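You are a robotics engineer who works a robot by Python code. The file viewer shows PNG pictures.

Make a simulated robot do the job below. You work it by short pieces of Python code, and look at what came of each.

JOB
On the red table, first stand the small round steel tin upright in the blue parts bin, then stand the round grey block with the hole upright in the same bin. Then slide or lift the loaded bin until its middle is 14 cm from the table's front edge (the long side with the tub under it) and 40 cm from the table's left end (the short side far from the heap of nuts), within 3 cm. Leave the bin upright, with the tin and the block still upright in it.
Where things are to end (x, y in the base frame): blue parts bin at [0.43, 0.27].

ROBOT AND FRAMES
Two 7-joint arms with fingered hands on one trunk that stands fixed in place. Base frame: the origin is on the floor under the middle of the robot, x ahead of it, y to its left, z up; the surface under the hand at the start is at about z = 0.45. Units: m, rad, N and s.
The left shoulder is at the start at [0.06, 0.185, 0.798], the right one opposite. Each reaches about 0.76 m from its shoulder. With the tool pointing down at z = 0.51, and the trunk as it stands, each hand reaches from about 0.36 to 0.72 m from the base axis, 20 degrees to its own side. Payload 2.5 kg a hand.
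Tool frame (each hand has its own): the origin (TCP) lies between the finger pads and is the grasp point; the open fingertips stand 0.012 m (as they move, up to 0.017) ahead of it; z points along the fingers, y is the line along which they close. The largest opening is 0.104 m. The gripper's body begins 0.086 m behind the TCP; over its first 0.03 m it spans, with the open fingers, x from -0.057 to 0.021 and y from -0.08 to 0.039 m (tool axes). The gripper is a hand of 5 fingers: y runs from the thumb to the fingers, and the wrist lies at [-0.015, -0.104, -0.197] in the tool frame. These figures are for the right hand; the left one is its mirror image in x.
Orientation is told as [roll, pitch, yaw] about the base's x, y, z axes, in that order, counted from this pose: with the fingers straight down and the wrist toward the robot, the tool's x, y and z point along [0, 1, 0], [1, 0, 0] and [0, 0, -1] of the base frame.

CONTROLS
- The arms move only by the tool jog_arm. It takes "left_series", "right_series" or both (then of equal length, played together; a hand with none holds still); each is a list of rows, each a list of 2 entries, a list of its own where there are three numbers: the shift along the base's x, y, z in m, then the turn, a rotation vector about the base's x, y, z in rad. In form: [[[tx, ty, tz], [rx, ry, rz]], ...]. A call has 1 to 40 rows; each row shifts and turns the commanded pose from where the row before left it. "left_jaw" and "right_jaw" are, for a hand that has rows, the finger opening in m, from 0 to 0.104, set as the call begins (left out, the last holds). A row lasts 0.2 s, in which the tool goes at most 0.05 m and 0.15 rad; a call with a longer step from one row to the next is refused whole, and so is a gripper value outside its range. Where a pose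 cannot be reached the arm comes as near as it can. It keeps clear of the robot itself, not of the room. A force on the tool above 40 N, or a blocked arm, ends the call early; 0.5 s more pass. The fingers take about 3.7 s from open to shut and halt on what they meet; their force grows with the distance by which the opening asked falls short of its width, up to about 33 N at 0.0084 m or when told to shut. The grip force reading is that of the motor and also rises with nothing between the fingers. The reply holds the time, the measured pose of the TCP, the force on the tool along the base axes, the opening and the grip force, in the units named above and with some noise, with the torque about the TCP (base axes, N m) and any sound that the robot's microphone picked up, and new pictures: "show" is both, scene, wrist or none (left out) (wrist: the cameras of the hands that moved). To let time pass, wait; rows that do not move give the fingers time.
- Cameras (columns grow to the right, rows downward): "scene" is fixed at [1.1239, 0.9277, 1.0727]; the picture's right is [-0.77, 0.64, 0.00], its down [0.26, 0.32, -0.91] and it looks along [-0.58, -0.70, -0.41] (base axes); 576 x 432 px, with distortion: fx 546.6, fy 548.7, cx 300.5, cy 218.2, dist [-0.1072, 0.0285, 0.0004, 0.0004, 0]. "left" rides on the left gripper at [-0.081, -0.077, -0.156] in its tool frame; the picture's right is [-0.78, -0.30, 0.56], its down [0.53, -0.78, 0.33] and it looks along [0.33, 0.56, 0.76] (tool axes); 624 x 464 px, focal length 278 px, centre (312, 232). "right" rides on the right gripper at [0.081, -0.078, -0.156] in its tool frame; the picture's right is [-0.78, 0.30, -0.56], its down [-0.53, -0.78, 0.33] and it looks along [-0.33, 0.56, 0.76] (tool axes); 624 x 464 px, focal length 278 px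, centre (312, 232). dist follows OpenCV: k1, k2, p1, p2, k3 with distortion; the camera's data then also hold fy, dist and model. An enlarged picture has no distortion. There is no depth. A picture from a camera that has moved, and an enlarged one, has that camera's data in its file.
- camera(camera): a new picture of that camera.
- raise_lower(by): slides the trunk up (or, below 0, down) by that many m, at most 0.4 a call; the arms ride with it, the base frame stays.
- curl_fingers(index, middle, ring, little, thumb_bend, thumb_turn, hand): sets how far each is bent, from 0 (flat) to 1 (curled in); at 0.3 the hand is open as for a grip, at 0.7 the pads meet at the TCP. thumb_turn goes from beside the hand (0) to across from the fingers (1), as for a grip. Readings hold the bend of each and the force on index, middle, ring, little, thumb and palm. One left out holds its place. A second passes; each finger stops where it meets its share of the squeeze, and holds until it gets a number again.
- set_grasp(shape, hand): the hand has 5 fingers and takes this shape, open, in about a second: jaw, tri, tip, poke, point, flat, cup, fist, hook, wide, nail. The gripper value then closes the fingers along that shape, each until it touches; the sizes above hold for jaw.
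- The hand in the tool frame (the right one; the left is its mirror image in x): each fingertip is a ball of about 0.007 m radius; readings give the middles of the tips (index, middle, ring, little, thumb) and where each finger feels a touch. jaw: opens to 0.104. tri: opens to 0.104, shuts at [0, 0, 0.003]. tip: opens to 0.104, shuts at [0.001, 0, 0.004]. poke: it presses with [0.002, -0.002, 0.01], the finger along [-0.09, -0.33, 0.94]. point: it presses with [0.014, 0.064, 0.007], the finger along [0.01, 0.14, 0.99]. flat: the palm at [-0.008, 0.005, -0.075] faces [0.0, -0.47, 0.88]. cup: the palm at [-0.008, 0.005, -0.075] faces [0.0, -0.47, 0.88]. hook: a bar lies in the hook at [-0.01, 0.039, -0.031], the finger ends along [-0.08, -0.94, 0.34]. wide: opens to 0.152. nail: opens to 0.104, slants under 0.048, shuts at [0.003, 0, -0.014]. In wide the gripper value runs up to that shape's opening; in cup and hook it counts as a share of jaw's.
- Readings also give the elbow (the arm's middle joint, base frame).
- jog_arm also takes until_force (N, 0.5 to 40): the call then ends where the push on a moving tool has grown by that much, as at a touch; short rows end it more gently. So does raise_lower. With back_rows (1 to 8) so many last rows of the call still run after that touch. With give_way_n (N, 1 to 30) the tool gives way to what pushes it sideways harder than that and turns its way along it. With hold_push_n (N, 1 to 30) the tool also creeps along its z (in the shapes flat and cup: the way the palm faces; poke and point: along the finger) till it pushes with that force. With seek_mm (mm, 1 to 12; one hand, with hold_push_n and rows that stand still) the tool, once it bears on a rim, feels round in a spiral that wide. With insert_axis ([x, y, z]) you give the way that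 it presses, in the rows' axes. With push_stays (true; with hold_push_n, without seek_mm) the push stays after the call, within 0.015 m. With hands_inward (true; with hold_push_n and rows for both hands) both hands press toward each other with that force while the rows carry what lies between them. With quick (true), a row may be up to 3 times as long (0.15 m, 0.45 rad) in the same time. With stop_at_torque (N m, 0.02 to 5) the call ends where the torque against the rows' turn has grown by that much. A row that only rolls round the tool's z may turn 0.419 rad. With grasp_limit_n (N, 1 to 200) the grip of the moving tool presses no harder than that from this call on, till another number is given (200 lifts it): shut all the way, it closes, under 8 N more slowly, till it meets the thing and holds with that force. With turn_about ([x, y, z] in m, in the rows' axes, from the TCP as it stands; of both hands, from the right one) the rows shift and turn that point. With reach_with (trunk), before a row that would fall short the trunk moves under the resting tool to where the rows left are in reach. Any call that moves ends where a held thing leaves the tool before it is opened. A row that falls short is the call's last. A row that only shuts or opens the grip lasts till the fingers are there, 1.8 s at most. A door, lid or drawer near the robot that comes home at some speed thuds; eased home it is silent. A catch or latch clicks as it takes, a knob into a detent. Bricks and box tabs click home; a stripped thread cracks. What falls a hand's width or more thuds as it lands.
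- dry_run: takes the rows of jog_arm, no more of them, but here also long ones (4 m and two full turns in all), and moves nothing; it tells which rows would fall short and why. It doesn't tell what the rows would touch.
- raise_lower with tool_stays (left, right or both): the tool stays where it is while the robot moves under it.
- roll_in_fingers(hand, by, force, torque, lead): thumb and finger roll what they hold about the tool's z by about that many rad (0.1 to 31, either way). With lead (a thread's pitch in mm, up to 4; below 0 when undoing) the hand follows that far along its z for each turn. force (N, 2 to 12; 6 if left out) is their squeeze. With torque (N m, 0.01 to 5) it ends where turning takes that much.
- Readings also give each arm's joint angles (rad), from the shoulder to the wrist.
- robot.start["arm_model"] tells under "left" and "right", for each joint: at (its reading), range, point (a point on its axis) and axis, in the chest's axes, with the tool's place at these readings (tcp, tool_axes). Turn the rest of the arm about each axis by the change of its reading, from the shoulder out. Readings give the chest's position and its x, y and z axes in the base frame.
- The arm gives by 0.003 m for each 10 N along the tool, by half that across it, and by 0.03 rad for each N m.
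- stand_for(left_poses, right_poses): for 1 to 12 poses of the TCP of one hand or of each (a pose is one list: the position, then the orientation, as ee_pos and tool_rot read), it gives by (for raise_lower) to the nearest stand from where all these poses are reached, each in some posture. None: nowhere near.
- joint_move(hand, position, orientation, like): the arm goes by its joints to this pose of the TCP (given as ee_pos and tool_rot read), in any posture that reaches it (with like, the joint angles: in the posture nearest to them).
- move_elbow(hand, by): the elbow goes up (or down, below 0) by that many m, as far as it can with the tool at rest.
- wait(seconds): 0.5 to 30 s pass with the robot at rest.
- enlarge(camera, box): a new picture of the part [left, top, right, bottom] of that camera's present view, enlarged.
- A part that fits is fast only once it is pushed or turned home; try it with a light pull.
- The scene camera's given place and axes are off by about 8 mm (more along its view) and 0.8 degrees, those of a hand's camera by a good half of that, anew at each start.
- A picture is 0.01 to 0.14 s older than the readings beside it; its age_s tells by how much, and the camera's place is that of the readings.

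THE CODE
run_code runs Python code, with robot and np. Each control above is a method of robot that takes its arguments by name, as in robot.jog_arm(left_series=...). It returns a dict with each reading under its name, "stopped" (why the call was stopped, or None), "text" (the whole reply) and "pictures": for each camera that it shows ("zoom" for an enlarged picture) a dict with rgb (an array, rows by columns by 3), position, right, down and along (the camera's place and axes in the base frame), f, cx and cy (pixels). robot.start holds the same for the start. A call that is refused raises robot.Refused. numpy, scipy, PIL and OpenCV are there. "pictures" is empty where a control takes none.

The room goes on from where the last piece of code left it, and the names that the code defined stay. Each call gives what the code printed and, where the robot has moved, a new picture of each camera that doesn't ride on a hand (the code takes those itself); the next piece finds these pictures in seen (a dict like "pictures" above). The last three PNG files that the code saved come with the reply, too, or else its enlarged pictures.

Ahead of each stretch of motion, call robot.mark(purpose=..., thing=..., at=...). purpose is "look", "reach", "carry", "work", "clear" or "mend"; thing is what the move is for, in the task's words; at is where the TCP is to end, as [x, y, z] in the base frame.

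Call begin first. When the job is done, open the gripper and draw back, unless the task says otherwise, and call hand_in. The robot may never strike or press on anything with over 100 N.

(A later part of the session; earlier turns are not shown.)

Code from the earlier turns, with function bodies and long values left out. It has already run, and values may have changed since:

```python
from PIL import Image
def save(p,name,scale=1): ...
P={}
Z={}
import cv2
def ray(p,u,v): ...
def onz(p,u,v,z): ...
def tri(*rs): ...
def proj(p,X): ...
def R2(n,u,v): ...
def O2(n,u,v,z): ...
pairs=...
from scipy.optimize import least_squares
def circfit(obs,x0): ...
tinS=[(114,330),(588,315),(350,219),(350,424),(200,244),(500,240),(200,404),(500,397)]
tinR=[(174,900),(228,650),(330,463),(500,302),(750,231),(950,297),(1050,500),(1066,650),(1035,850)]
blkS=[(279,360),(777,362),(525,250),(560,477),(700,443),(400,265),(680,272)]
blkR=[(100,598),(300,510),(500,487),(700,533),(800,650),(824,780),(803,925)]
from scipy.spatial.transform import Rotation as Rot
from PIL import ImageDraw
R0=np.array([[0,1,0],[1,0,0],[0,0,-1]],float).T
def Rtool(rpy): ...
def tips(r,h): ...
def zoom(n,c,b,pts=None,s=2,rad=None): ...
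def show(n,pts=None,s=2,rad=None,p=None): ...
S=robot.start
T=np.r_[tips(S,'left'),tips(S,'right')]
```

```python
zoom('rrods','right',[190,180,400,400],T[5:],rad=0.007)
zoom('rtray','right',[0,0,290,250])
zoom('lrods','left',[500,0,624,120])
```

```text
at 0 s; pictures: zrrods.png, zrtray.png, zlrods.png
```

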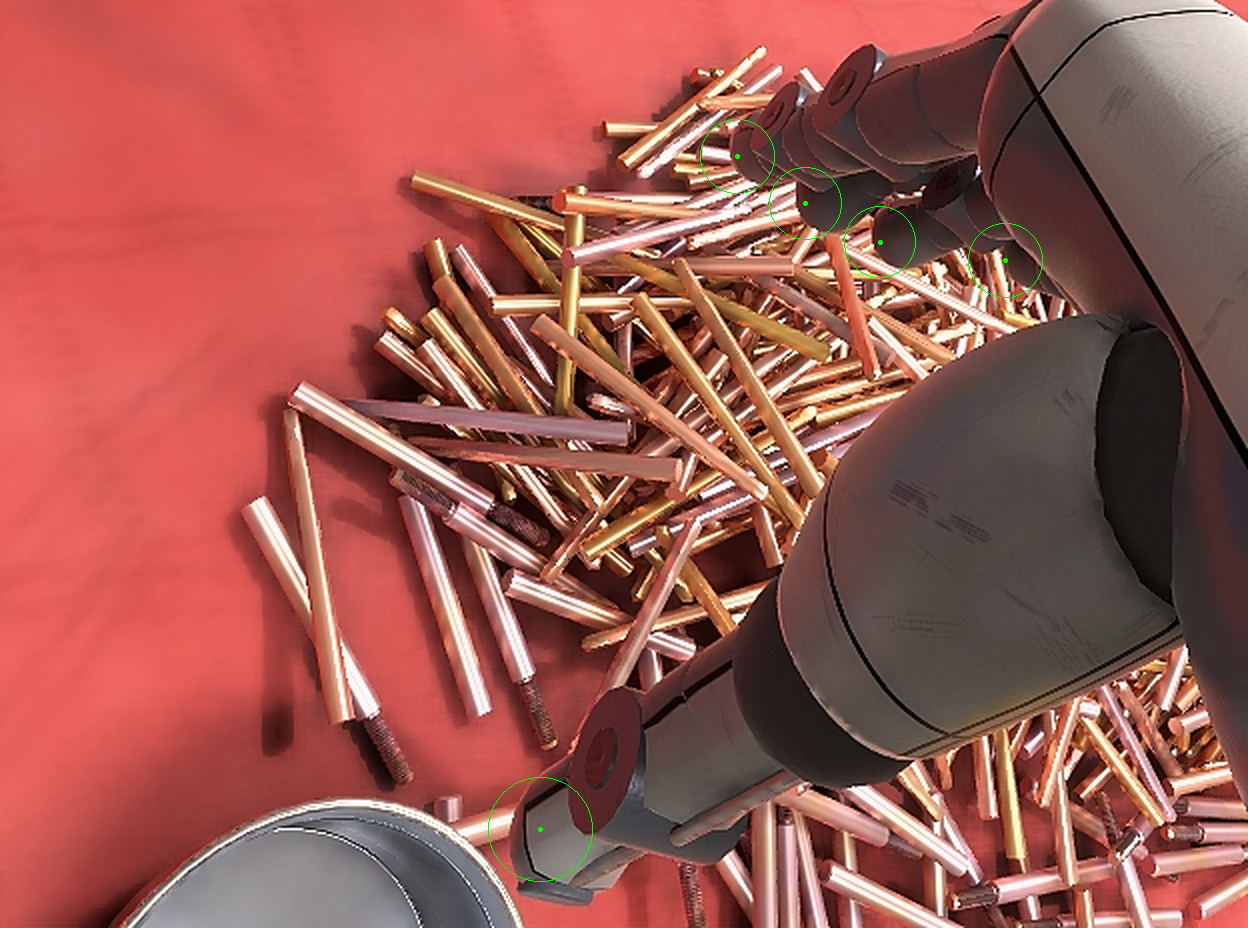

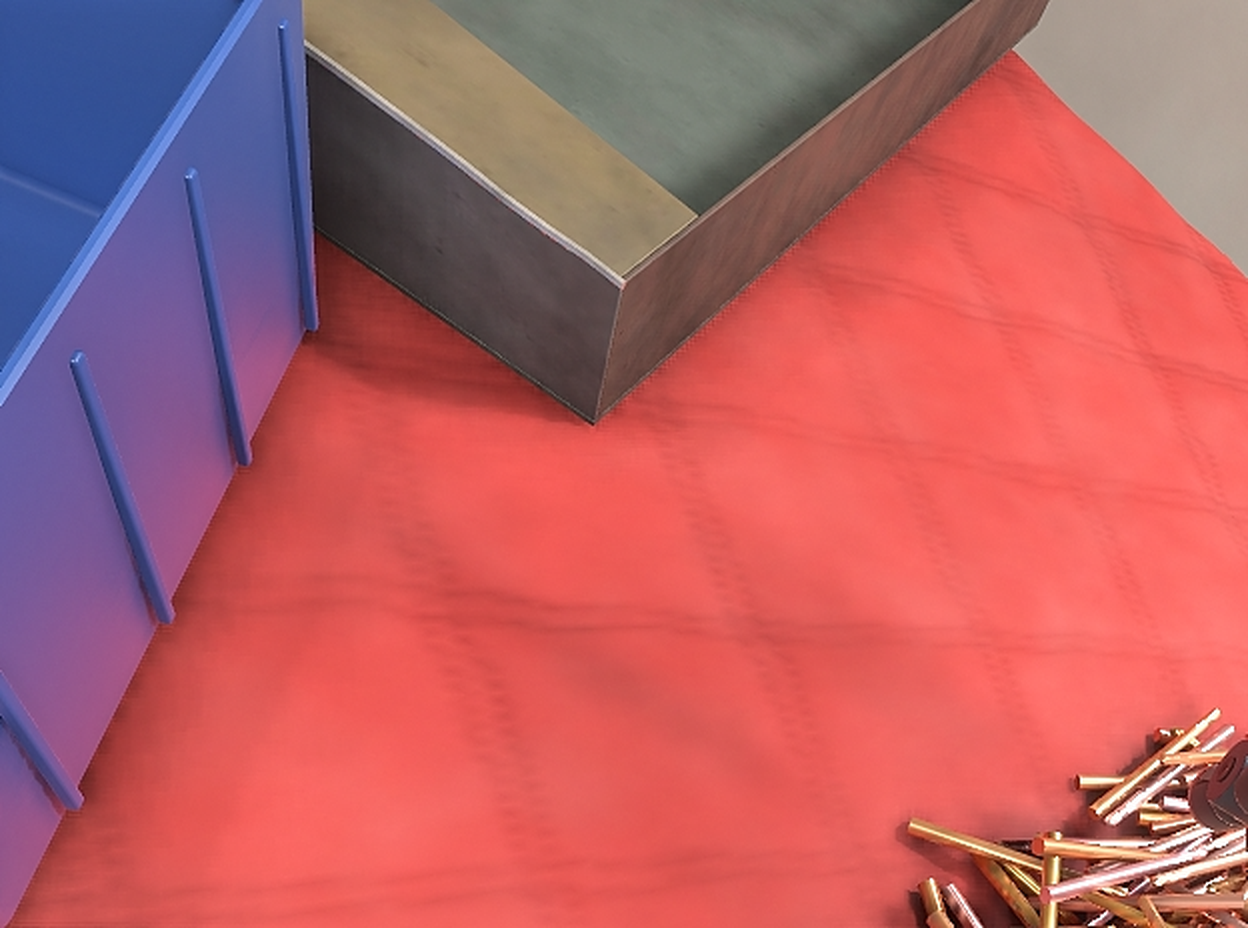

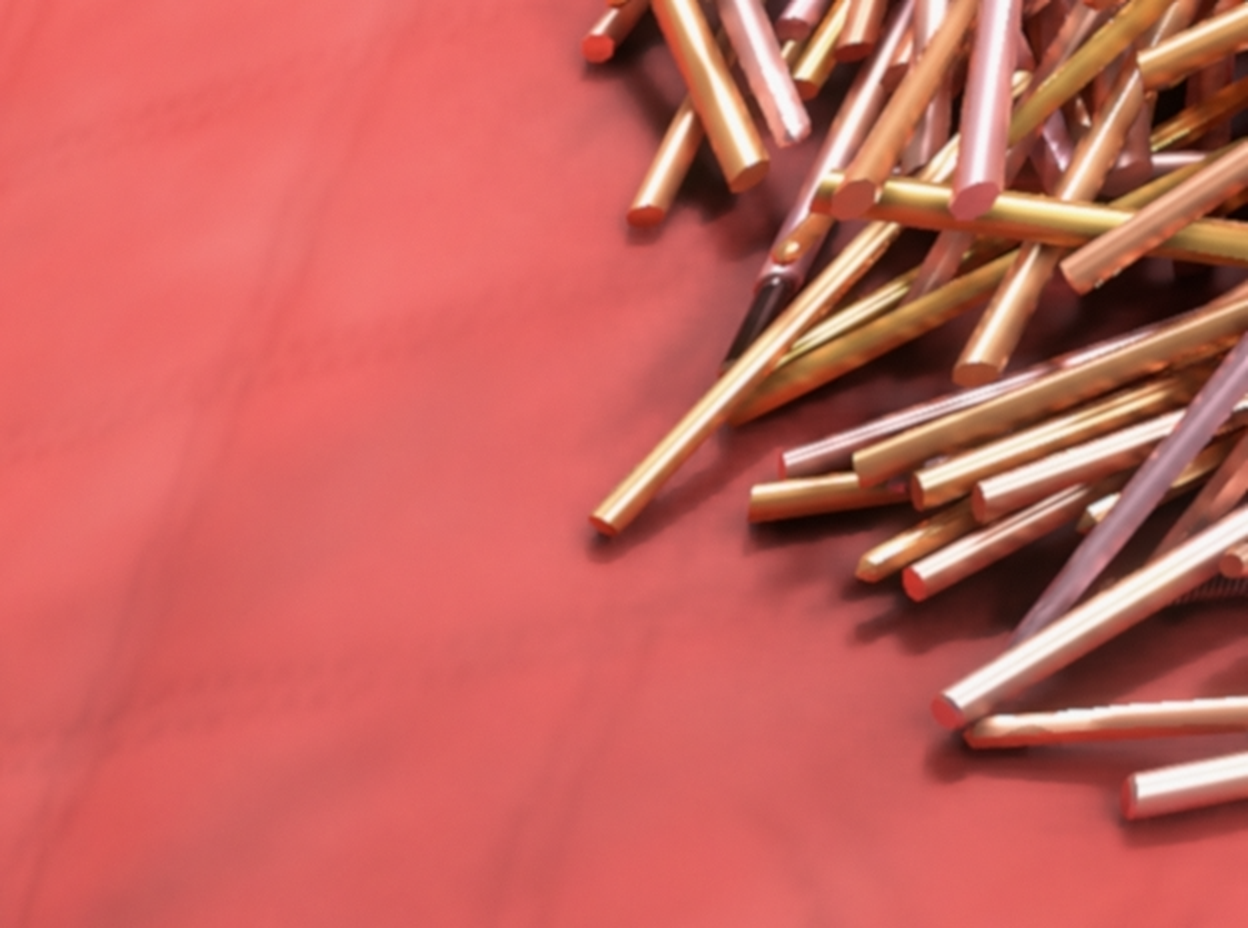

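```python
zoom('lf','left',[220,170,400,400],T[:5],rad=0.007)
zoom('ltray','left',[300,0,460,130])
zoom('stray','scene',[130,290,576,432])
```

```text
at 0 s; pictures: zlf.png, zltray.png, zstray.png
```

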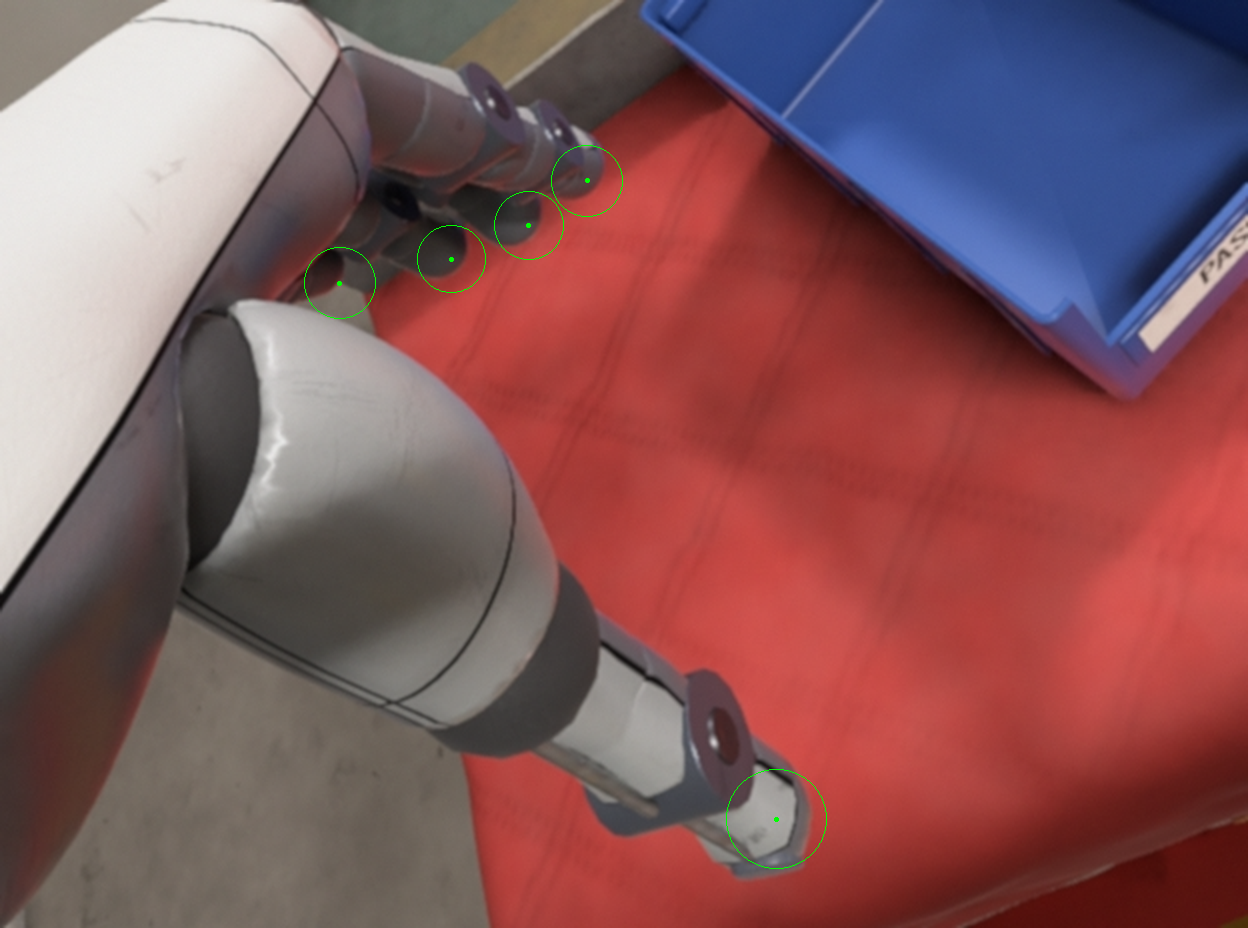

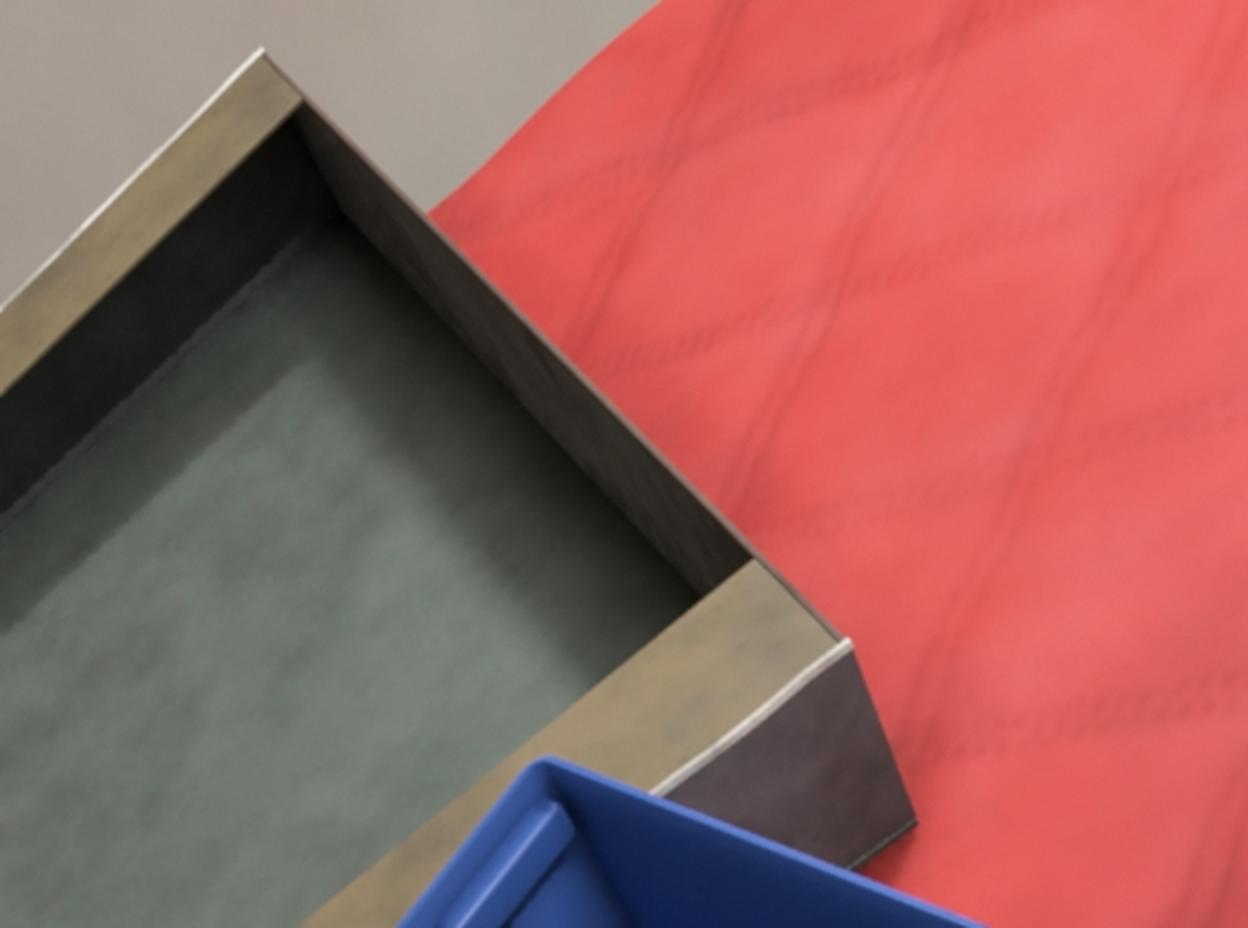

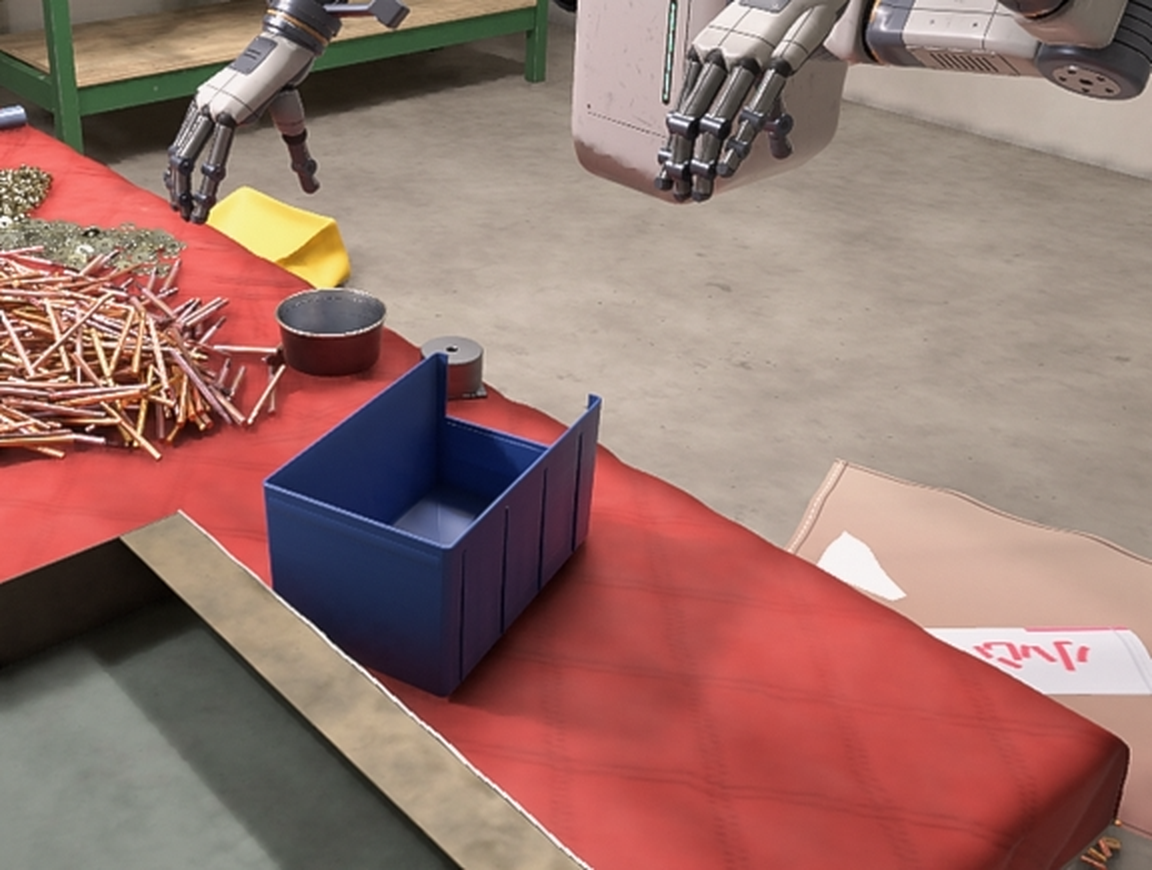

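```python
CAM={'tin':'scene','bin':'scene','blk':'scene','rh':'scene','lh':'scene','rods':'scene','stray':'scene','scene':'scene',
'lbin':'left','lrods':'left','lf':'left','ltray':'left','left':'left','rtin':'right','rblk':'right','rrods':'right','rtray':'right','right':'right'}
Z.update(P)
COR={c:np.zeros(6) for c in ['scene','left','right']}
def cor(n,C=None):
    C=C or COR;p=dict(Z[n]);c=C[CAM[n]]
    M=np.c_[p['right'],p['down'],p['along']]
    p['position']=np.array(p['position'])+M@c[:3];M=M@Rot.from_rotvec(c[3:]).as_matrix()
    p['right'],p['down'],p['along']=M.T
    return p
TL,TR=tips(S,'left'),tips(S,'right')
known=[('rh',TR[4],(864,625),.001),('rh',TR[0],(362,768),.001),('lh',TL[4],(775,512),.001),('lh',TL[0],(252,662),.001),('lh',TL[1],(333,706),.001),('lh',TL[2],(421,708),.001),('lh',TL[3],(535,603),.001),
('rrods',TR[1],(826,204),.0015),('rrods',TR[2],(901,238),.0015),('rrods',TR[0],(760,156),.0015),('rrods',TR[4],(560,832),.0015),
('lf',TL[0],(576,168),.0015),('lf',TL[1],(514,216),.0015),('lf',TL[2],(440,249),.0015),('lf',TL[4],(760,818),.0015)]
feat={k:[('bin',a),('lbin',b)] for k,(a,b) in pairs.items()}
feat.update({'tray top':[('rods',(514,722)),('rtray',(623,284)),('ltray',(850,642))],
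'tray in':[('rods',(298,818)),('rtray',(696,215)),('ltray',(752,560))],
'tray bot':[('rtray',(594,425)),('ltray',(917,823))],
'rod1':[('rods',(443,533)),('rrods',(414,180)),('lrods',(602,524))],
'rod2':[('rods',(751,403)),('rrods',(296,392)),('lrods',(946,712))],
'rod3':[('rods',(853,367)),('rrods',(253,505)),('lrods',(1130,798))],
'rod4':[('rods',(625,410)),('rrods',(381,341)),('lrods',(912,583))],
'rod5':[('rods',(476,478)),('rrods',(433,243)),('lrods',(753,504))],
'rod6':[('rods',(892,201)),('rrods',(341,720))],
'rod7':[('rods',(851,201)),('rrods',(403,778))],
'rod8':[('rods',(822,183)),('rrods',(448,799))],
'rod9':[('rods',(96,524)),('rrods',(604,130)),('lrods',(646,214))],
'rod10':[('rods',(748,205)),('rrods',(481,712))],
})
sig={k:(0.0015 if k in pairs else 0.0007) for k in feat}
def BA():
    global COR,FP
    ks=list(feat)
    X0=[tri(*[ray(cor(n),u/2,v/2) for n,(u,v) in feat[k]])[0] for k in ks]
    def res(x):
        C={'scene':x[:6],'left':x[6:12],'right':x[12:18]};o=[]
        o+=list(x[:6]/[.006,.006,.012,.01,.01,.01])+list(x[6:18]/([.003,.003,.005,.006,.006,.006]*2))
        cc={}
        def e(n,X,uv,s):
            if n not in cc: cc[n]=cor(n,C)
            p=cc[n];return list((proj(p,X)[0]-np.array(uv)/2)/p['f']*((X-p['position'])@p['along'])/s)
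        for n,X,uv,s in known:o+=e(n,X,uv,s)
        for i,k in enumerate(ks):
            for n,uv in feat[k]:o+=e(n,x[18+3*i:21+3*i],uv,sig.get(k,.001))
        return np.array(o)
    s=least_squares(res,np.r_[COR['scene'],COR['left'],COR['right'],np.ravel(X0)])
    x=s.x;COR={'scene':x[:6],'left':x[6:12],'right':x[12:18]};FP={k:x[18+3*i:21+3*i] for i,k in enumerate(ks)}
    print(COR,'rms',np.sqrt(np.mean(s.fun**2)),np.abs(s.fun).max())
    for k in ks:print(k,FP[k])
BA()
def R2(n,u,v): return ray(cor(n),u/2,v/2)
def O2(n,u,v,z): return onz(cor(n),u/2,v/2,z)
print(circfit([('tin',tinS),('rtin',tinR)],[0.45,0,0.5,0.045]))
print(circfit([('blk',blkS),('rblk',blkR)],[0.4,0.1,0.5,0.025]))
```

```text
{'scene': array([-0.0016, -0.0064,  0.0054,  0.012 , -0.004 , -0.0109]), 'left': array([ 0.0013,  0.0016,  0.0004, -0.001 ,  0.0047, -0.0041]), 'right': array([-0.0023, -0.0004,  0.0013, -0.0028, -0.0076,  0.0031])} rms 0.39394071970732497 1.259580345867528
back-right(top) [0.7065 0.2389 0.5744]
back-left(top) [0.6584 0.3766 0.5744]
front-right(top) [0.4912 0.161  0.5742]
front-left(top) [0.4409 0.2975 0.5738]
front-left(bottom) [0.4468 0.2971 0.4476]
notch right [0.4882 0.1711 0.5181]
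tray top [0.7308 0.1595 0.5202]
tray in [0.7794 0.1621 0.5197]
tray bot [0.7312 0.1599 0.4496]
rod1 [ 0.6563 -0.0154  0.4522]
rod2 [ 0.57   -0.0154  0.4567]
rod3 [ 0.5365 -0.021   0.4526]
rod4 [ 0.5973 -0.0302  0.4578]
rod5 [ 0.6383 -0.0315  0.4532]
rod6 [ 0.493  -0.0681  0.4666]
rod7 [ 0.4877 -0.0964  0.4531]
rod8 [ 0.4873 -0.1119  0.4522]
rod9 [ 0.7194 -0.0694  0.4532]
rod10 [ 0.5118 -0.1106  0.4541]
(array([ 0.4217, -0.088 ,  0.4977,  0.0565]), array([-0.0012,  0.0002,  0.0002,  0.0004,  0.0003, -0.0004, -0.0003,
        0.0002, -0.0001, -0.0004, -0.    ,  0.0002, -0.0003,  0.0015,
       -0.0005, -0.0003,  0.0006]))
(array([0.3693, 0.0367, 0.488 , 0.0299]), array([ 0.0002, -0.0002, -0.0002,  0.0006, -0.0007, -0.0002,  0.0004,
        0.0005,  0.0002, -0.0006, -0.0002, -0.0002, -0.0001,  0.0004]))
at 0 s; pictures: none, as the robot has not moved
```

```python
cs=np.array([FP[k] for k in ['back-right(top)','back-left(top)','front-right(top)','front-left(top)']])
BC=cs.mean(0)[:2];ax=(cs[0]+cs[1]-cs[2]-cs[3])[:2];BY=np.arctan2(ax[1],ax[0]);print(BC,np.degrees(BY))
def b2w(u,v,z): return np.array([BC[0]+u*np.cos(BY)-v*np.sin(BY),BC[1]+u*np.sin(BY)+v*np.cos(BY),z])
def w2b(X): d=np.array(X[:2])-BC;return np.array([d[0]*np.cos(BY)+d[1]*np.sin(BY),-d[0]*np.sin(BY)+d[1]*np.cos(BY),X[2]])
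for nm,n,uv,z in [('floor back','lbin',(430,412),.452),('floor corner','lbin',(532,288),.452),('floor right','lbin',(760,398),.452),('floor front right','bin',(556,358),.452),
 ('top right outer','lbin',(750,203),.574),('top right inner','lbin',(750,215),.574),('top left outer','lbin',(400,603),.574),('top back outer','lbin',(290,232),.574),('notch in','lbin',(880,628),.518),('notch L','lbin',(722,806),.518),('ledge','lbin',(320,255),.565),('bot front','lbin',(900,718),.449),('bot right','rtray',(200,545),.449),('bot left','bin',(730,625),.449)]:
    print(nm,w2b(O2(n,*uv,z)))
print('tin bottom',[np.hypot(*(O2('tin',u,v,.451)[:2]-[.4217,-.088])) for u,v in [(350,589),(220,568),(480,567)]])
print('foot',O2('rblk',642,255,.454),O2('rblk',988,815,.454),O2('blk',810,714,.454))
print('edge',O2('left',600,862,.44),O2('left',900,735,.44),O2('left',1200,612,.44),O2('left',545,740,.44),O2('left',495,500,.44),O2('stray',1125,742,.445),O2('stray',790,552,.445))
def Rof(yaw,pitch=0): # yaw deg; pitch deg: fingers lean forward (tool z toward tool y)
    return Rot.from_euler('z',yaw,degrees=True).as_matrix()@Rot.from_euler('y',-pitch,degrees=True).as_matrix()@R0
def rpy(R): return Rot.from_matrix(R@R0.T).as_euler('xyz')
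def longrows(p,R,wps):
    rows=[]
    for q,Q in wps:
        rows.append([list(map(float,np.array(q)-p)),list(map(float,Rot.from_matrix(Q@R.T).as_rotvec()))]);p,R=np.array(q),Q
    return rows
TIN=np.array([.4217,-.088]);BLK=np.array([.3693,.0367])
Rg=Rof(-35,7);Rh=Rof(-35)
G=np.r_[TIN,.481]-0.051*Rh[:,1]-0.010*Rh[:,0];print(G)
pl=np.array(S['left_ee_pos']);pr=np.array(S['right_ee_pos'])
print(robot.dry_run(left_series=longrows(pl,R0,[(G+[0,0,.07],Rg),(G,Rg)]),right_series=longrows(pr,R0,[([.42,-.36,.72],R0),([.42,-.36,.72],R0)]))['text'])
w=[(G+[0,0,.07],Rg),(G,Rg),(G+[0.02,0.04,.16],Rg),(b2w(-.003,-.01,.64),Rof(20,10)),(b2w(-.003,-.01,.484),Rof(20,10)),(b2w(-.003,-.01,.62),Rof(20,10)),(np.r_[BLK,.58],Rof(-30)),(np.r_[BLK,.472],Rof(-30)),(np.r_[BLK,.62],Rof(-30)),(b2w(-.058,.005,.62),Rof(-70)),(b2w(-.058,.005,.474),Rof(-70)),(b2w(-.058,.005,.61),Rof(-70)),(b2w(-.11,-.01,.61),Rof(20)),(b2w(-.11,-.01,.508),Rof(20)),([.325,.24,.508],Rof(12))]
print(robot.dry_run(left_series=longrows(pl,R0,w),right_series=longrows(pr,R0,[([.42,-.36,.72],R0)]*len(w)))['text'])
```

```text
[0.5742 0.2685] 19.936708676211556
floor back [ 0.1118 -0.0027  0.452 ]
floor corner [ 0.1122 -0.0684  0.452 ]
floor right [-0.0019 -0.0695  0.452 ]
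floor front right [-0.1123 -0.0684  0.452 ]
top right outer [-0.024  -0.0747  0.574 ]
top right inner [-0.0267 -0.0716  0.574 ]
top left outer [-0.021   0.0757  0.574 ]
top back outer [ 0.1183 -0.0053  0.574 ]
notch in [-0.1133 -0.0036  0.518 ]
notch L [-0.114   0.0626  0.518 ]
ledge [ 0.1082 -0.0058  0.565 ]
bot front [-0.1135  0.0008  0.449 ]
bot right [ 0.012  -0.0707  0.449 ]
bot left [0.0001 0.069  0.449 ]
tin bottom [np.float64(0.04899713989151007), np.float64(0.048204428963156194), np.float64(0.049560073673226075)]
foot [0.4095 0.0469 0.454 ] [ 0.3796 -0.004   0.454 ] [0.3595 0.0777 0.454 ]
edge [0.3076 0.6372 0.44  ] [0.3139 0.3527 0.44  ] [0.3164 0.1582 0.44  ] [0.4212 0.6696 0.44  ] [0.7206 0.67   0.44  ] [0.3327 0.6755 0.445 ] [0.3312 0.4081 0.445 ]
[ 0.3742 -0.0669  0.481 ]
left hand would fall short: row 1, 2 (row 1: joint 1, 2 at its end (1 is at the shoulder); short by 0.085 m and 0.122 rad; another posture of the arm reaches the last pose; with reach_with the robot looks for a place from which the rows are in reach)
left fingertips at the last pose, as now bent (base frame): [[0.418, -0.104, 0.486], [0.429, -0.091, 0.485], [0.439, -0.077, 0.489], [0.443, -0.062, 0.507], [0.326, -0.033, 0.472]]
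right fingertips at the last pose, as now bent (base frame): [[0.478, -0.354, 0.719], [0.479, -0.371, 0.718], [0.479, -0.388, 0.722], [0.477, -0.403, 0.741], [0.361, -0.36, 0.72]]
left hand would fall short: row 1, 2, 3, 5, 8, 9, 11, 12, 15 (row 1: joint 1, 2 at its end (1 is at the shoulder); short by 0.085 m and 0.122 rad; the last pose is in reach with the trunk moved by 0.05 m; with reach_with the robot looks for a place from which the rows are in reach)
left fingertips at the last pose, as now bent (base frame): [[0.383, 0.247, 0.506], [0.38, 0.264, 0.505], [0.377, 0.281, 0.509], [0.371, 0.295, 0.528], [0.267, 0.229, 0.507]]
right fingertips at the last pose, as now bent (base frame): [[0.478, -0.354, 0.719], [0.479, -0.371, 0.718], [0.479, -0.388, 0.722], [0.477, -0.403, 0.741], [0.361, -0.36, 0.72]]
at 0 s; pictures: scene
```

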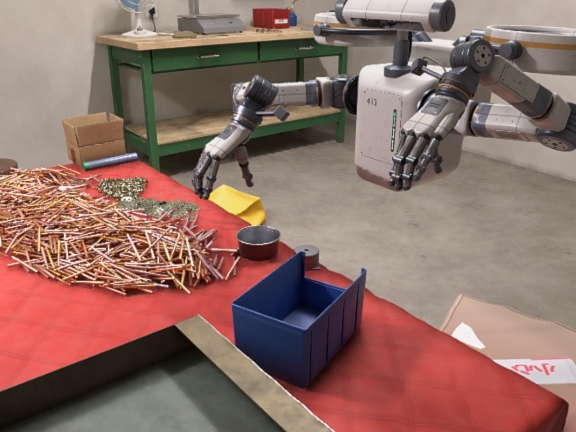

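```python
AM=S['arm_model']
def fk(h,q,cz=0.7989,full=False):
    m=AM[h];R=np.eye(3);t=np.zeros(3);pts=[];axs=[]
    for i in range(7):
        p=np.array(m['point'][i]);a=np.array(m['axis'][i]);a=a/np.linalg.norm(a)
        pts.append(R@p+t+[0,0,cz]);axs.append(R@a)
        Q=cv2.Rodrigues(a*(q[i]-m['at'][i]))[0]
        t=t+R@(p-Q@p);R=R@Q
    X=R@m['tcp']+t+[0,0,cz];M=R@np.array(m['tool_axes']).T
    return (X,M,np.array(pts),np.array(axs)) if full else (X,M)
def ik(h,X,M,q0,cz=0.7989,it=60):
    q=np.array(q0,float);lo,hi=np.array(AM[h]['range']).T
    for _ in range(it):
        x,m,pts,axs=fk(h,q,cz,True)
        e=np.r_[X-x,0.2*Rot.from_matrix(M@m.T).as_rotvec()]
        if np.linalg.norm(e)<2e-4:break
        J=np.r_[np.cross(axs,x-pts).T,0.2*axs.T]
        for k in range(3):
            dq=J.T@np.linalg.solve(J@J.T+1e-4*np.eye(6),e)
            b=((q<=lo)&(dq<0))|((q>=hi)&(dq>0))
            if not b.any():break
            J[:,b]=0
        dq*=min(1,.3/max(1e-9,np.abs(dq).max()));q=np.clip(q+dq,lo,hi)
    return q,np.linalg.norm(e),pts[3]
np.set_printoptions(precision=3,suppress=True,linewidth=160)
rng=np.random.default_rng(0);lo,hi=np.array(AM['left']['range']).T
def sols(h,X,M,n=60,cz=.7989):
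    o=[]
    for i in range(n):
        q,e,el=ik(h,np.array(X),M,rng.uniform(lo,hi),cz)
        if e<1e-3:o.append((np.minimum(q-lo,hi-q).min(),q,el))
    o.sort(key=lambda a:-a[0]);return o
for nm,(X,M) in [('tin',w[1]),('tinplace',w[4]),('blk',w[7]),('blkplace',w[10]),('binend',w[14])]:
    print(nm)
    for m,q,el in sols('left',X,M)[:8]:print('  ',round(m,2),q,el)
```

```text
tin
   0.45 [ 0.202  0.07  -0.762  2.067  0.044 -1.407  0.22 ] [0.128 0.19  0.537]
   0.45 [ 0.567  0.333 -1.123  2.067  0.214 -1.347  0.684] [0.207 0.256 0.583]
   0.45 [ 1.547  0.294 -2.097  2.068  0.401 -1.026  1.677] [0.323 0.247 0.783]
   0.45 [ 0.802  0.409 -1.357  2.068  0.288 -1.287  0.923] [0.247 0.274 0.624]
   0.43 [ 1.591  0.268 -2.14   2.068  0.4   -1.006  1.732] [0.325 0.24  0.793]
   0.33 [ 1.685  0.203 -2.234  2.068  0.394 -0.961  1.861] [0.327 0.224 0.817]
   0.23 [ 1.789  0.115 -2.336  2.068  0.376 -0.909  2.022] [0.327 0.202 0.844]
   0.12 [ 1.542  0.297 -2.091  2.067 -2.74   1.029 -1.472] [0.323 0.247 0.781]
tinplace
   0.89 [ 0.922  0.81  -1.129  1.546  0.387 -1.118  1.207] [0.224 0.368 0.685]
   0.83 [ 0.738  0.72  -0.831  1.546  0.293 -1.173  1.036] [0.213 0.352 0.651]
   0.8 [ 0.628  0.623 -0.624  1.546  0.212 -1.207  0.895] [0.206 0.333 0.625]
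   0.79 [ 0.577  0.556 -0.512  1.546  0.161 -1.222  0.81 ] [0.202 0.319 0.612]
   0.77 [ 0.527  0.467 -0.383  1.547  0.095 -1.235  0.702] [0.199 0.3   0.597]
   0.77 [ 0.508  0.419 -0.32   1.547  0.061 -1.239  0.646] [0.198 0.289 0.59 ]
   0.69 [ 0.474  0.291 -0.169  1.546 -0.027 -1.242  0.502] [0.196 0.259 0.577]
   0.64 [ 0.467  0.238 -0.11   1.546 -0.063 -1.239  0.443] [0.196 0.247 0.573]
blk
   0.3 [ 0.176  0.334 -0.588  2.211  0.273 -1.503  0.245] [0.122 0.263 0.547]
   0.3 [ 0.467  0.61  -0.93   2.211  0.406 -1.372  0.615] [0.174 0.326 0.598]
   0.3 [ 0.644  0.695 -1.127  2.211  0.448 -1.302  0.774] [0.198 0.344 0.629]
   0.3 [ 0.731  0.723 -1.223  2.211  0.462 -1.269  0.843] [0.209 0.349 0.643]
   0.3 [ 1.358  0.726 -1.905  2.211  0.497 -1.042  1.31 ] [0.268 0.35  0.747]
   0.3 [ 1.335  0.732 -1.879  2.211  0.498 -1.051  1.291] [0.266 0.351 0.743]
   0.3 [ 0.757  0.73  -1.252  2.211  0.466 -1.259  0.864] [0.212 0.351 0.648]
   0.3 [ 1.265  0.747 -1.803  2.211  0.499 -1.078  1.235] [0.26  0.354 0.731]
blkplace
   0.95 [ 1.306  0.844 -1.61   0.984 -0.927  1.04   1.791] [0.247 0.373 0.747]
   0.95 [ 1.272  0.844 -1.542  0.985 -0.977  1.059  1.807] [0.246 0.373 0.742]
   0.9 [ 1.189  0.837 -1.374  0.984 -1.097  1.109  1.84 ] [0.243 0.372 0.73 ]
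   0.88 [ 1.161  0.833 -1.317  0.984 -1.138  1.126  1.85 ] [0.242 0.372 0.725]
   0.8 [ 1.054  0.805 -1.088  0.984 -1.298  1.203  1.88 ] [0.239 0.367 0.708]
   0.8 [ 1.05   0.803 -1.078  0.985  1.836 -1.207 -1.26 ] [0.238 0.367 0.707]
   0.71 [ 0.949  0.753 -0.841  0.985 -1.476  1.295  1.899] [0.236 0.359 0.689]
   0.64 [ 0.886  0.703 -0.667  0.985  1.534 -1.367 -1.24 ] [0.236 0.35  0.676]
binend
at 0 s; pictures: none, as the robot has not moved
```

```python
from scipy.interpolate import PchipInterpolator, CubicSpline
from scipy.spatial.transform import Slerp
def path(p,R,wps,n=None,v=0.035,w=0.11,smooth=0.03):
    # rounded polyline through waypoints, eased at both ends
    Ps=np.array([p]+[np.array(a,float) for a,_ in wps]);Rs=Rot.from_matrix([R]+[b for _,b in wps])
    d=np.maximum(np.linalg.norm(np.diff(Ps,axis=0),axis=1)/v,(Rs[1:]*Rs[:-1].inv()).magnitude()/w)+1e-6
    s=np.r_[0,np.cumsum(d)];L=s[-1]
    if n is None:n=max(2,int(np.ceil(L*1.25)))
    t=np.linspace(0,1,n+1);a=0.2
    e=np.where(t<a,t*t/(2*a),np.where(t>1-a,1-a-(1-t)**2/(2*a),t-a/2))/(1-a)*L
    e=np.clip(e,0,L);out=[];sl=Slerp(s,Rs)
    for x in e[1:]:
        h=min(smooth/v,x,L-x);xs=np.clip(np.linspace(x-h,x+h,9),0,L)
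        out.append((np.array([np.interp(xs,s,Ps[:,i]).mean() for i in range(3)]),sl(xs).mean().as_matrix()))
    return longrows(np.array(p,float),R,out)
def pose(r,h='left'): return np.array(r[h+'_ee_pos']),Rtool(r[h+'_tool_rot'])
pre=G+[-.006,.004,.065]
for via in [[.39,.15,.70],[.42,.18,.74],[.45,.2,.74],[.46,.25,.76],[.48,.2,.72]]:
    L=path(*pose(S),[(via,Rof(-15,3)),(pre,Rg)],smooth=.08)
    Rr=path(*pose(S,'right'),[([.46,-.36,.70],R0)],n=12);Rr+=[[[0,0,0],[0,0,0]]]*(len(L)-len(Rr))
    r=robot.dry_run(left_series=L,right_series=Rr);print(via,len(L),r['text'][:260])
print(r.keys())
```

```text
[0.39, 0.15, 0.7] 17 left hand would fall short: row 14, 15, 16, 17 (row 14: joint 1, 2 at its end (1 is at the shoulder); short by 0.037 m and 0.052 rad; another posture of the arm reaches the last pose; with reach_with the robot looks for a place from which the rows are in reach
[0.42, 0.18, 0.74] 18 left hand would fall short: row 14, 15, 16, 17 (row 14: joint 1, 2 at its end (1 is at the shoulder); short by 0.008 m and 0.0 rad; another posture of the arm reaches the last pose; with reach_with the robot looks for a place from which the rows are in reach)

[0.45, 0.2, 0.74] 18 left hand would fall short: row 14, 15, 16, 17, 18 (row 14: joint 1, 2 at its end (1 is at the shoulder); short by 0.007 m and 0.0 rad; another posture of the arm reaches the last pose; with reach_with the robot looks for a place from which the rows are in rea
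[0.46, 0.25, 0.76] 19 left hand would fall short: row 15, 16, 17, 18, 19 (row 15: joint 1, 2 at its end (1 is at the shoulder); short by 0.011 m and 0.0 rad; another posture of the arm reaches the last pose; with reach_with the robot looks for a place from which the rows are in rea
[0.48, 0.2, 0.72] 19 left hand would fall short: row 15, 16, 17, 18 (row 15: joint 1, 2 at its end (1 is at the shoulder); short by 0.015 m and 0.017 rad; another posture of the arm reaches the last pose; with reach_with the robot looks for a place from which the rows are in reach
dict_keys(['stopped', 'text', 'left hand would fall short', 'left fingertips at the last pose, as now bent (base frame)', 'right fingertips at the last pose, as now bent (base frame)', 'pictures'])
at 0 s; pictures: scene
```

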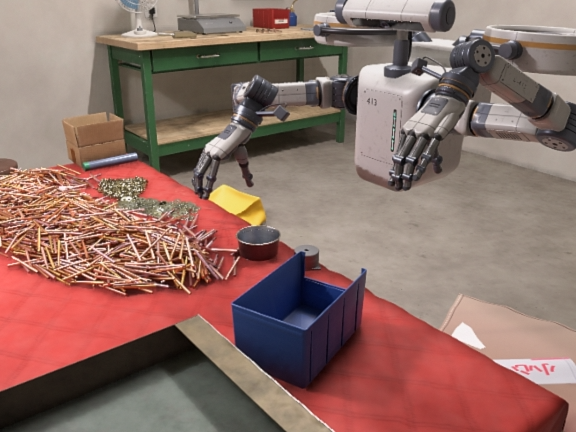

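```python
q0=np.array(S['left_joint angles'])
q1,e,el=ik('left',pre,Rg,[0.95,0.42,-1.35,2.1,0.45,-1.4,0.95]);print(q1,e,el)
for t in np.linspace(0,1,11):
    X,M,pts,_=fk('left',q0+(q1-q0)*t,full=True);print(X,np.degrees(rpy(M)),pts[3])
print(robot.dry_run(right_series=path(*pose(S,'right'),[([.47,-.36,.68],R0)]))['text'])
```

```text
[ 0.976  0.407 -1.316  2.2    0.468 -1.45   0.978] 1.5711540726736033e-05 [0.275 0.274 0.66 ]
[0.383 0.352 0.767] [ 0.087 -0.021  0.056] [0.071 0.453 0.832]
[0.392 0.351 0.719] [-2.811  2.601  2.77 ] [0.081 0.455 0.798]
[0.402 0.335 0.673] [-4.995  5.091  3.582] [0.095 0.451 0.766]
[0.412 0.306 0.631] [-6.524  7.038  2.673] [0.113 0.443 0.736]
[0.42  0.266 0.597] [-7.456  8.131  0.265] [0.134 0.43  0.71 ]
[0.426 0.216 0.571] [-7.818  8.171 -3.406] [0.158 0.412 0.688]
[0.427 0.161 0.553] [-7.6    7.067 -8.117] [0.183 0.39  0.672]
[0.423 0.103 0.544] [ -6.766   4.836 -13.693] [0.208 0.365 0.661]
[0.412 0.045 0.54 ] [ -5.263   1.594 -20.029] [0.233 0.337 0.655]
[ 0.394 -0.012  0.542] [ -3.03   -2.45  -27.109] [0.255 0.306 0.655]
[ 0.368 -0.063  0.546] [ -0.001  -7.001 -35.001] [0.275 0.274 0.66 ]
every row is in reach
right fingertips at the last pose, as now bent (base frame): [[0.529, -0.354, 0.678], [0.53, -0.371, 0.677], [0.53, -0.388, 0.681], [0.528, -0.403, 0.7], [0.412, -0.36, 0.679]]
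at 0 s; pictures: scene
```

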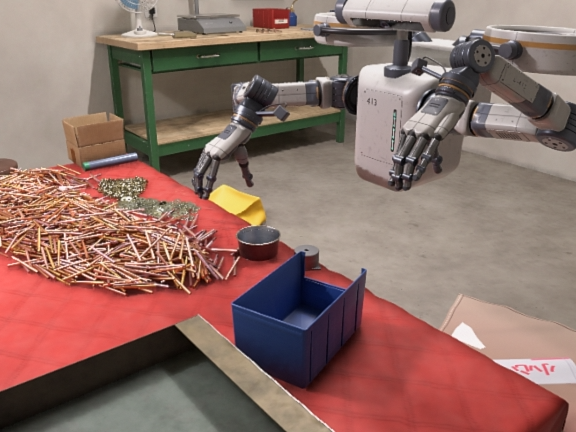

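```python
hi1=np.array([.372,-.03,.645])
q1,e,el=ik('left',hi1,Rg,[1.15,0.5,-1.2,2.2,0.6,-1.6,0.95]);print(q1,e,el)
zs=[]
for t in np.linspace(0,1,11):
    X,M,pts,_=fk('left',q0+(q1-q0)*t,full=True);print(X,np.degrees(rpy(M)),pts[3]);zs.append(X[2])
def brief(r,h='left'):
    print('stopped:',r['stopped'],'t',r['time_s'])
    for k in r:
        if k.startswith(h) or 'sound' in k or k=='chest position':print(' ',k,r[k])
if min(zs)>0.615:
    robot.mark(purpose='clear',thing='room above the steel tin',at=[.47,-.36,.68])
    r=robot.jog_arm(right_series=path(*pose(S,'right'),[([.47,-.36,.68],R0)]));brief(r,'right')
    if not r['stopped']:
        robot.mark(purpose='reach',thing='small round steel tin',at=list(map(float,G)))
        r=robot.joint_move(hand='left',position=list(map(float,hi1)),orientation=list(map(float,rpy(Rg))),like=list(map(float,q1)));brief(r)
        Z['l1']=robot.camera(camera='left')['pictures']['left'];CAM['l1']='left'
        a=np.linspace(0,2*np.pi,24,endpoint=False)
        def circ(c,rad,z):return np.c_[c[0]+rad*np.cos(a),c[1]+rad*np.sin(a),a*0+z]
        show('l1',np.r_[circ(TIN,.0562,.4977),circ(BLK,.03,.488)],p=cor('l1'))
```

```text
[ 1.189  0.462 -1.078  2.299  0.832 -1.62   0.947] 9.024730505167797e-05 [0.295 0.29  0.715]
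[0.383 0.352 0.767] [ 0.087 -0.021  0.056] [0.071 0.453 0.832]
[0.388 0.344 0.732] [-3.487  1.738  1.478] [0.08  0.455 0.8  ]
[0.395 0.324 0.7  ] [-6.515  3.332  1.266] [0.095 0.452 0.771]
[0.404 0.293 0.673] [-8.895  4.462 -0.386] [0.114 0.445 0.744]
[0.412 0.254 0.653] [-10.525   4.916  -3.241] [0.138 0.433 0.723]
[0.418 0.208 0.641] [-11.305   4.577  -7.052] [0.165 0.417 0.706]
[0.42  0.159 0.634] [-11.139   3.426 -11.6  ] [0.193 0.397 0.696]
[0.416 0.108 0.634] [ -9.956   1.526 -16.725] [0.221 0.374 0.692]
[0.407 0.058 0.636] [ -7.711  -0.984 -22.337] [0.249 0.348 0.694]
[0.392 0.012 0.641] [ -4.39   -3.907 -28.418] [0.274 0.32  0.702]
[ 0.372 -0.03   0.645] [ -0.004  -6.993 -35.005] [0.295 0.29  0.715]
stopped: None t 2.8
  right_ee_pos [0.4714, -0.3618, 0.6831]
  right_tool_rot [0.001, -0.002, 0.0]
  right_wrist_force [0.2, 0.0, 0.5]
  right_moment [0.0, 0.0, -0.02]
  right_grip_width 0.1038
  right_gripper_force 0.0
  right_shape jaw
  right_bend [0.3, 0.3, 0.3, 0.3, 0.3, 0.97]
  right_finger forces [0.0, 0.1, 0.0, 0.0, 0.1, 0.0]
  right_fingertips [[0.0064, 0.0578, 0.003], [-0.0109, 0.0585, 0.0034], [-0.0281, 0.0593, 0.0004], [-0.0432, 0.0571, -0.0191], [-0.0002, -0.0594, 0.0017]]
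  right_joint angles [1.447, 1.382, -1.134, 1.751, -1.765, 1.279, -2.775]
  right_elbow [0.1293, -0.4455, 0.7981]
  right joints allow a turn about the tool's z of [2.618, 0.0]
  chest position [0.0003, 0.0002, 0.7989]
stopped: None t 5.8
  left_ee_pos [0.3717, -0.0306, 0.6434]
  left_tool_rot [0.001, -0.123, -0.613]
  left_wrist_force [0.2, 0.0, -0.1]
  left_moment [0.0, -0.02, 0.04]
  left_grip_width 0.1036
  left_gripper_force 0.0
  left_shape jaw
  left_bend [0.3, 0.3, 0.3, 0.3, 0.3, 0.97]
  left_finger forces [0.1, 0.1, 0.0, 0.1, 0.1, 0.0]
  left_fingertips [[-0.0057, 0.0581, 0.0029], [0.0107, 0.0588, 0.0043], [0.0283, 0.0603, 0.0003], [0.0425, 0.0562, -0.0182], [0.0003, -0.0589, 0.0015]]
  left_joint angles [1.199, 0.466, -1.087, 2.299, 0.834, -1.613, 0.953]
  left_elbow [0.2989, 0.2872, 0.7168]
  chest position [0.0003, 0.0002, 0.7991]
at 6 s; pictures: scene, zl1.png
```

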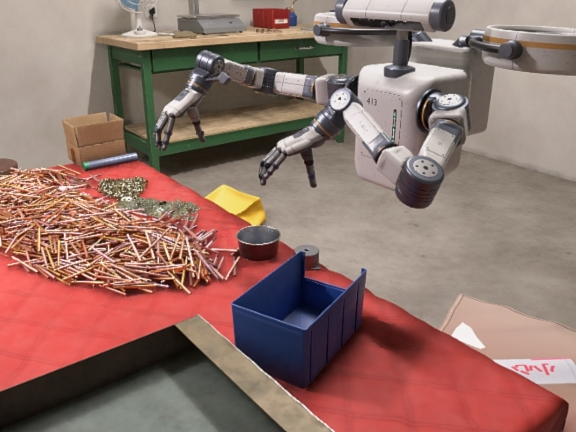

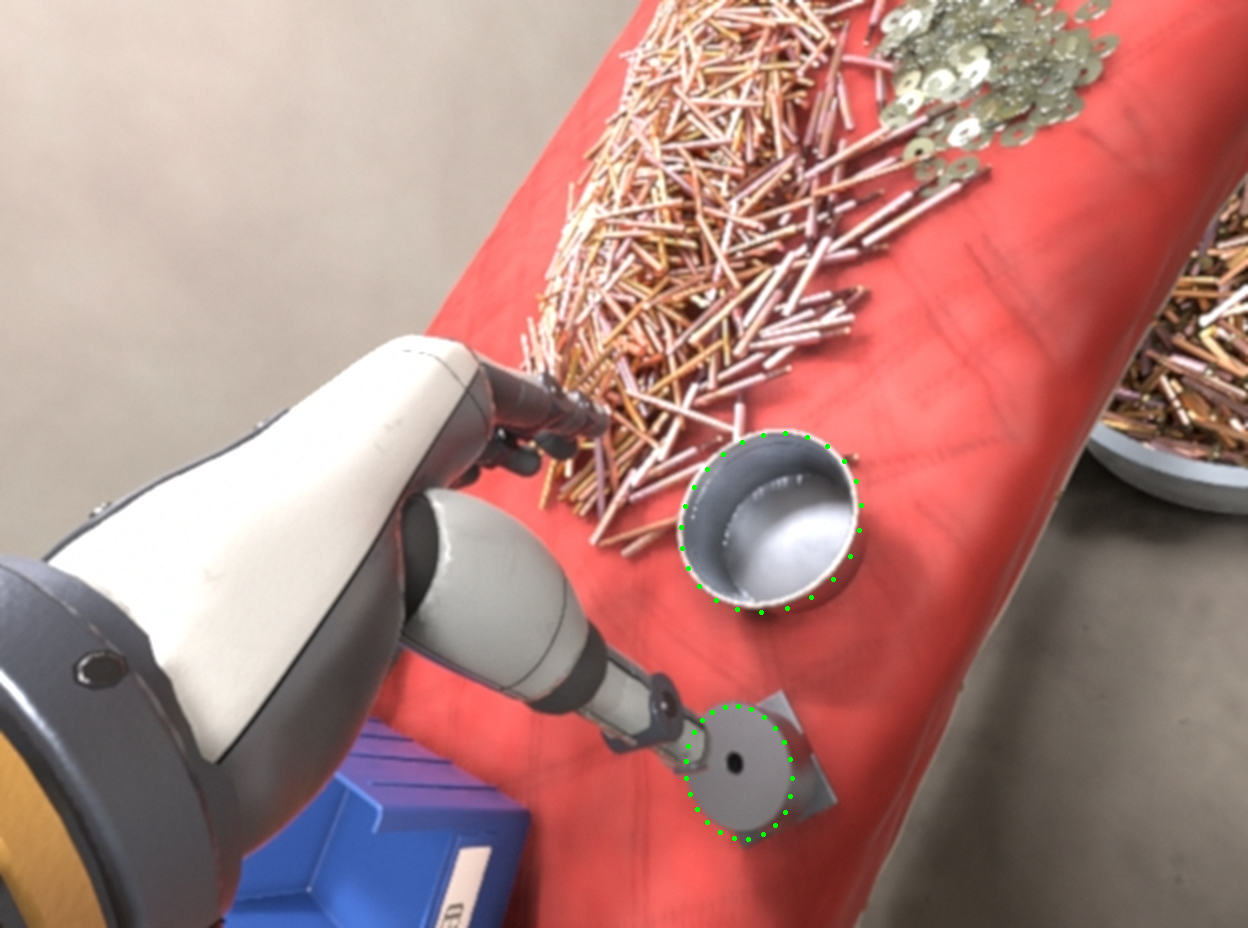

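```python
TIN=np.array([.4228,-.0885]);BLK=np.array([.3700,.0365])
G=np.r_[TIN,.478]-0.0505*Rh[:,1]-0.010*Rh[:,0]
rows=path(*pose(r),[(G-0.06*Rg[:,2],Rg),(G,Rg)],v=0.018)
d=robot.dry_run(left_series=rows);print(len(rows),d['text'])
def lcam(n,pts=None):
    Z[n]=robot.camera(camera='left')['pictures']['left'];CAM[n]='left';show(n,pts,p=cor(n))
def szoom(n,b,pts=None,c='scene'):
    Z[n]=robot.enlarge(camera=c,box=b)['pictures']['zoom'];CAM[n]=c;show(n,pts,p=cor(n))
if 'every row' in d['text']:
    robot.mark(purpose='reach',thing='small round steel tin',at=list(map(float,G)))
    r=robot.jog_arm(left_series=rows,left_jaw=0.05);brief(r)
    lcam('l2');szoom('s2',[215,180,335,270])
```

```text
12 every row is in reach
left fingertips at the last pose, as now bent (base frame): [[0.42, -0.105, 0.484], [0.431, -0.092, 0.483], [0.441, -0.078, 0.487], [0.445, -0.063, 0.505], [0.328, -0.034, 0.471]]
stopped: None t 8.7
  left_ee_pos [0.3753, -0.0679, 0.4791]
  left_tool_rot [0.001, -0.122, -0.612]
  left_wrist_force [-0.9, -0.7, -0.7]
  left_moment [0.02, 0.0, 0.01]
  left_grip_width 0.0505
  left_gripper_force 0.1
  left_shape jaw
  left_bend [0.51, 0.51, 0.51, 0.51, 0.5, 1.0]
  left_finger forces [0.0, 0.0, 0.0, 0.0, 0.0, 0.1]
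  left_fingertips [[-0.0067, 0.0318, 0.0047], [0.0109, 0.0327, 0.0034], [0.0264, 0.0329, 0.001], [0.0427, 0.0345, -0.0122], [-0.0002, -0.032, 0.0029]]
  left_joint angles [0.874, 0.417, -1.428, 2.056, 0.309, -1.26, 0.988]
  left_elbow [0.2597, 0.274, 0.637]
  left joints allow a turn about the tool's z of [3.665, -1.047]
  chest position [0.0005, -0.0007, 0.7984]
at 9 s; pictures: scene, zl2.png, zs2.png
```

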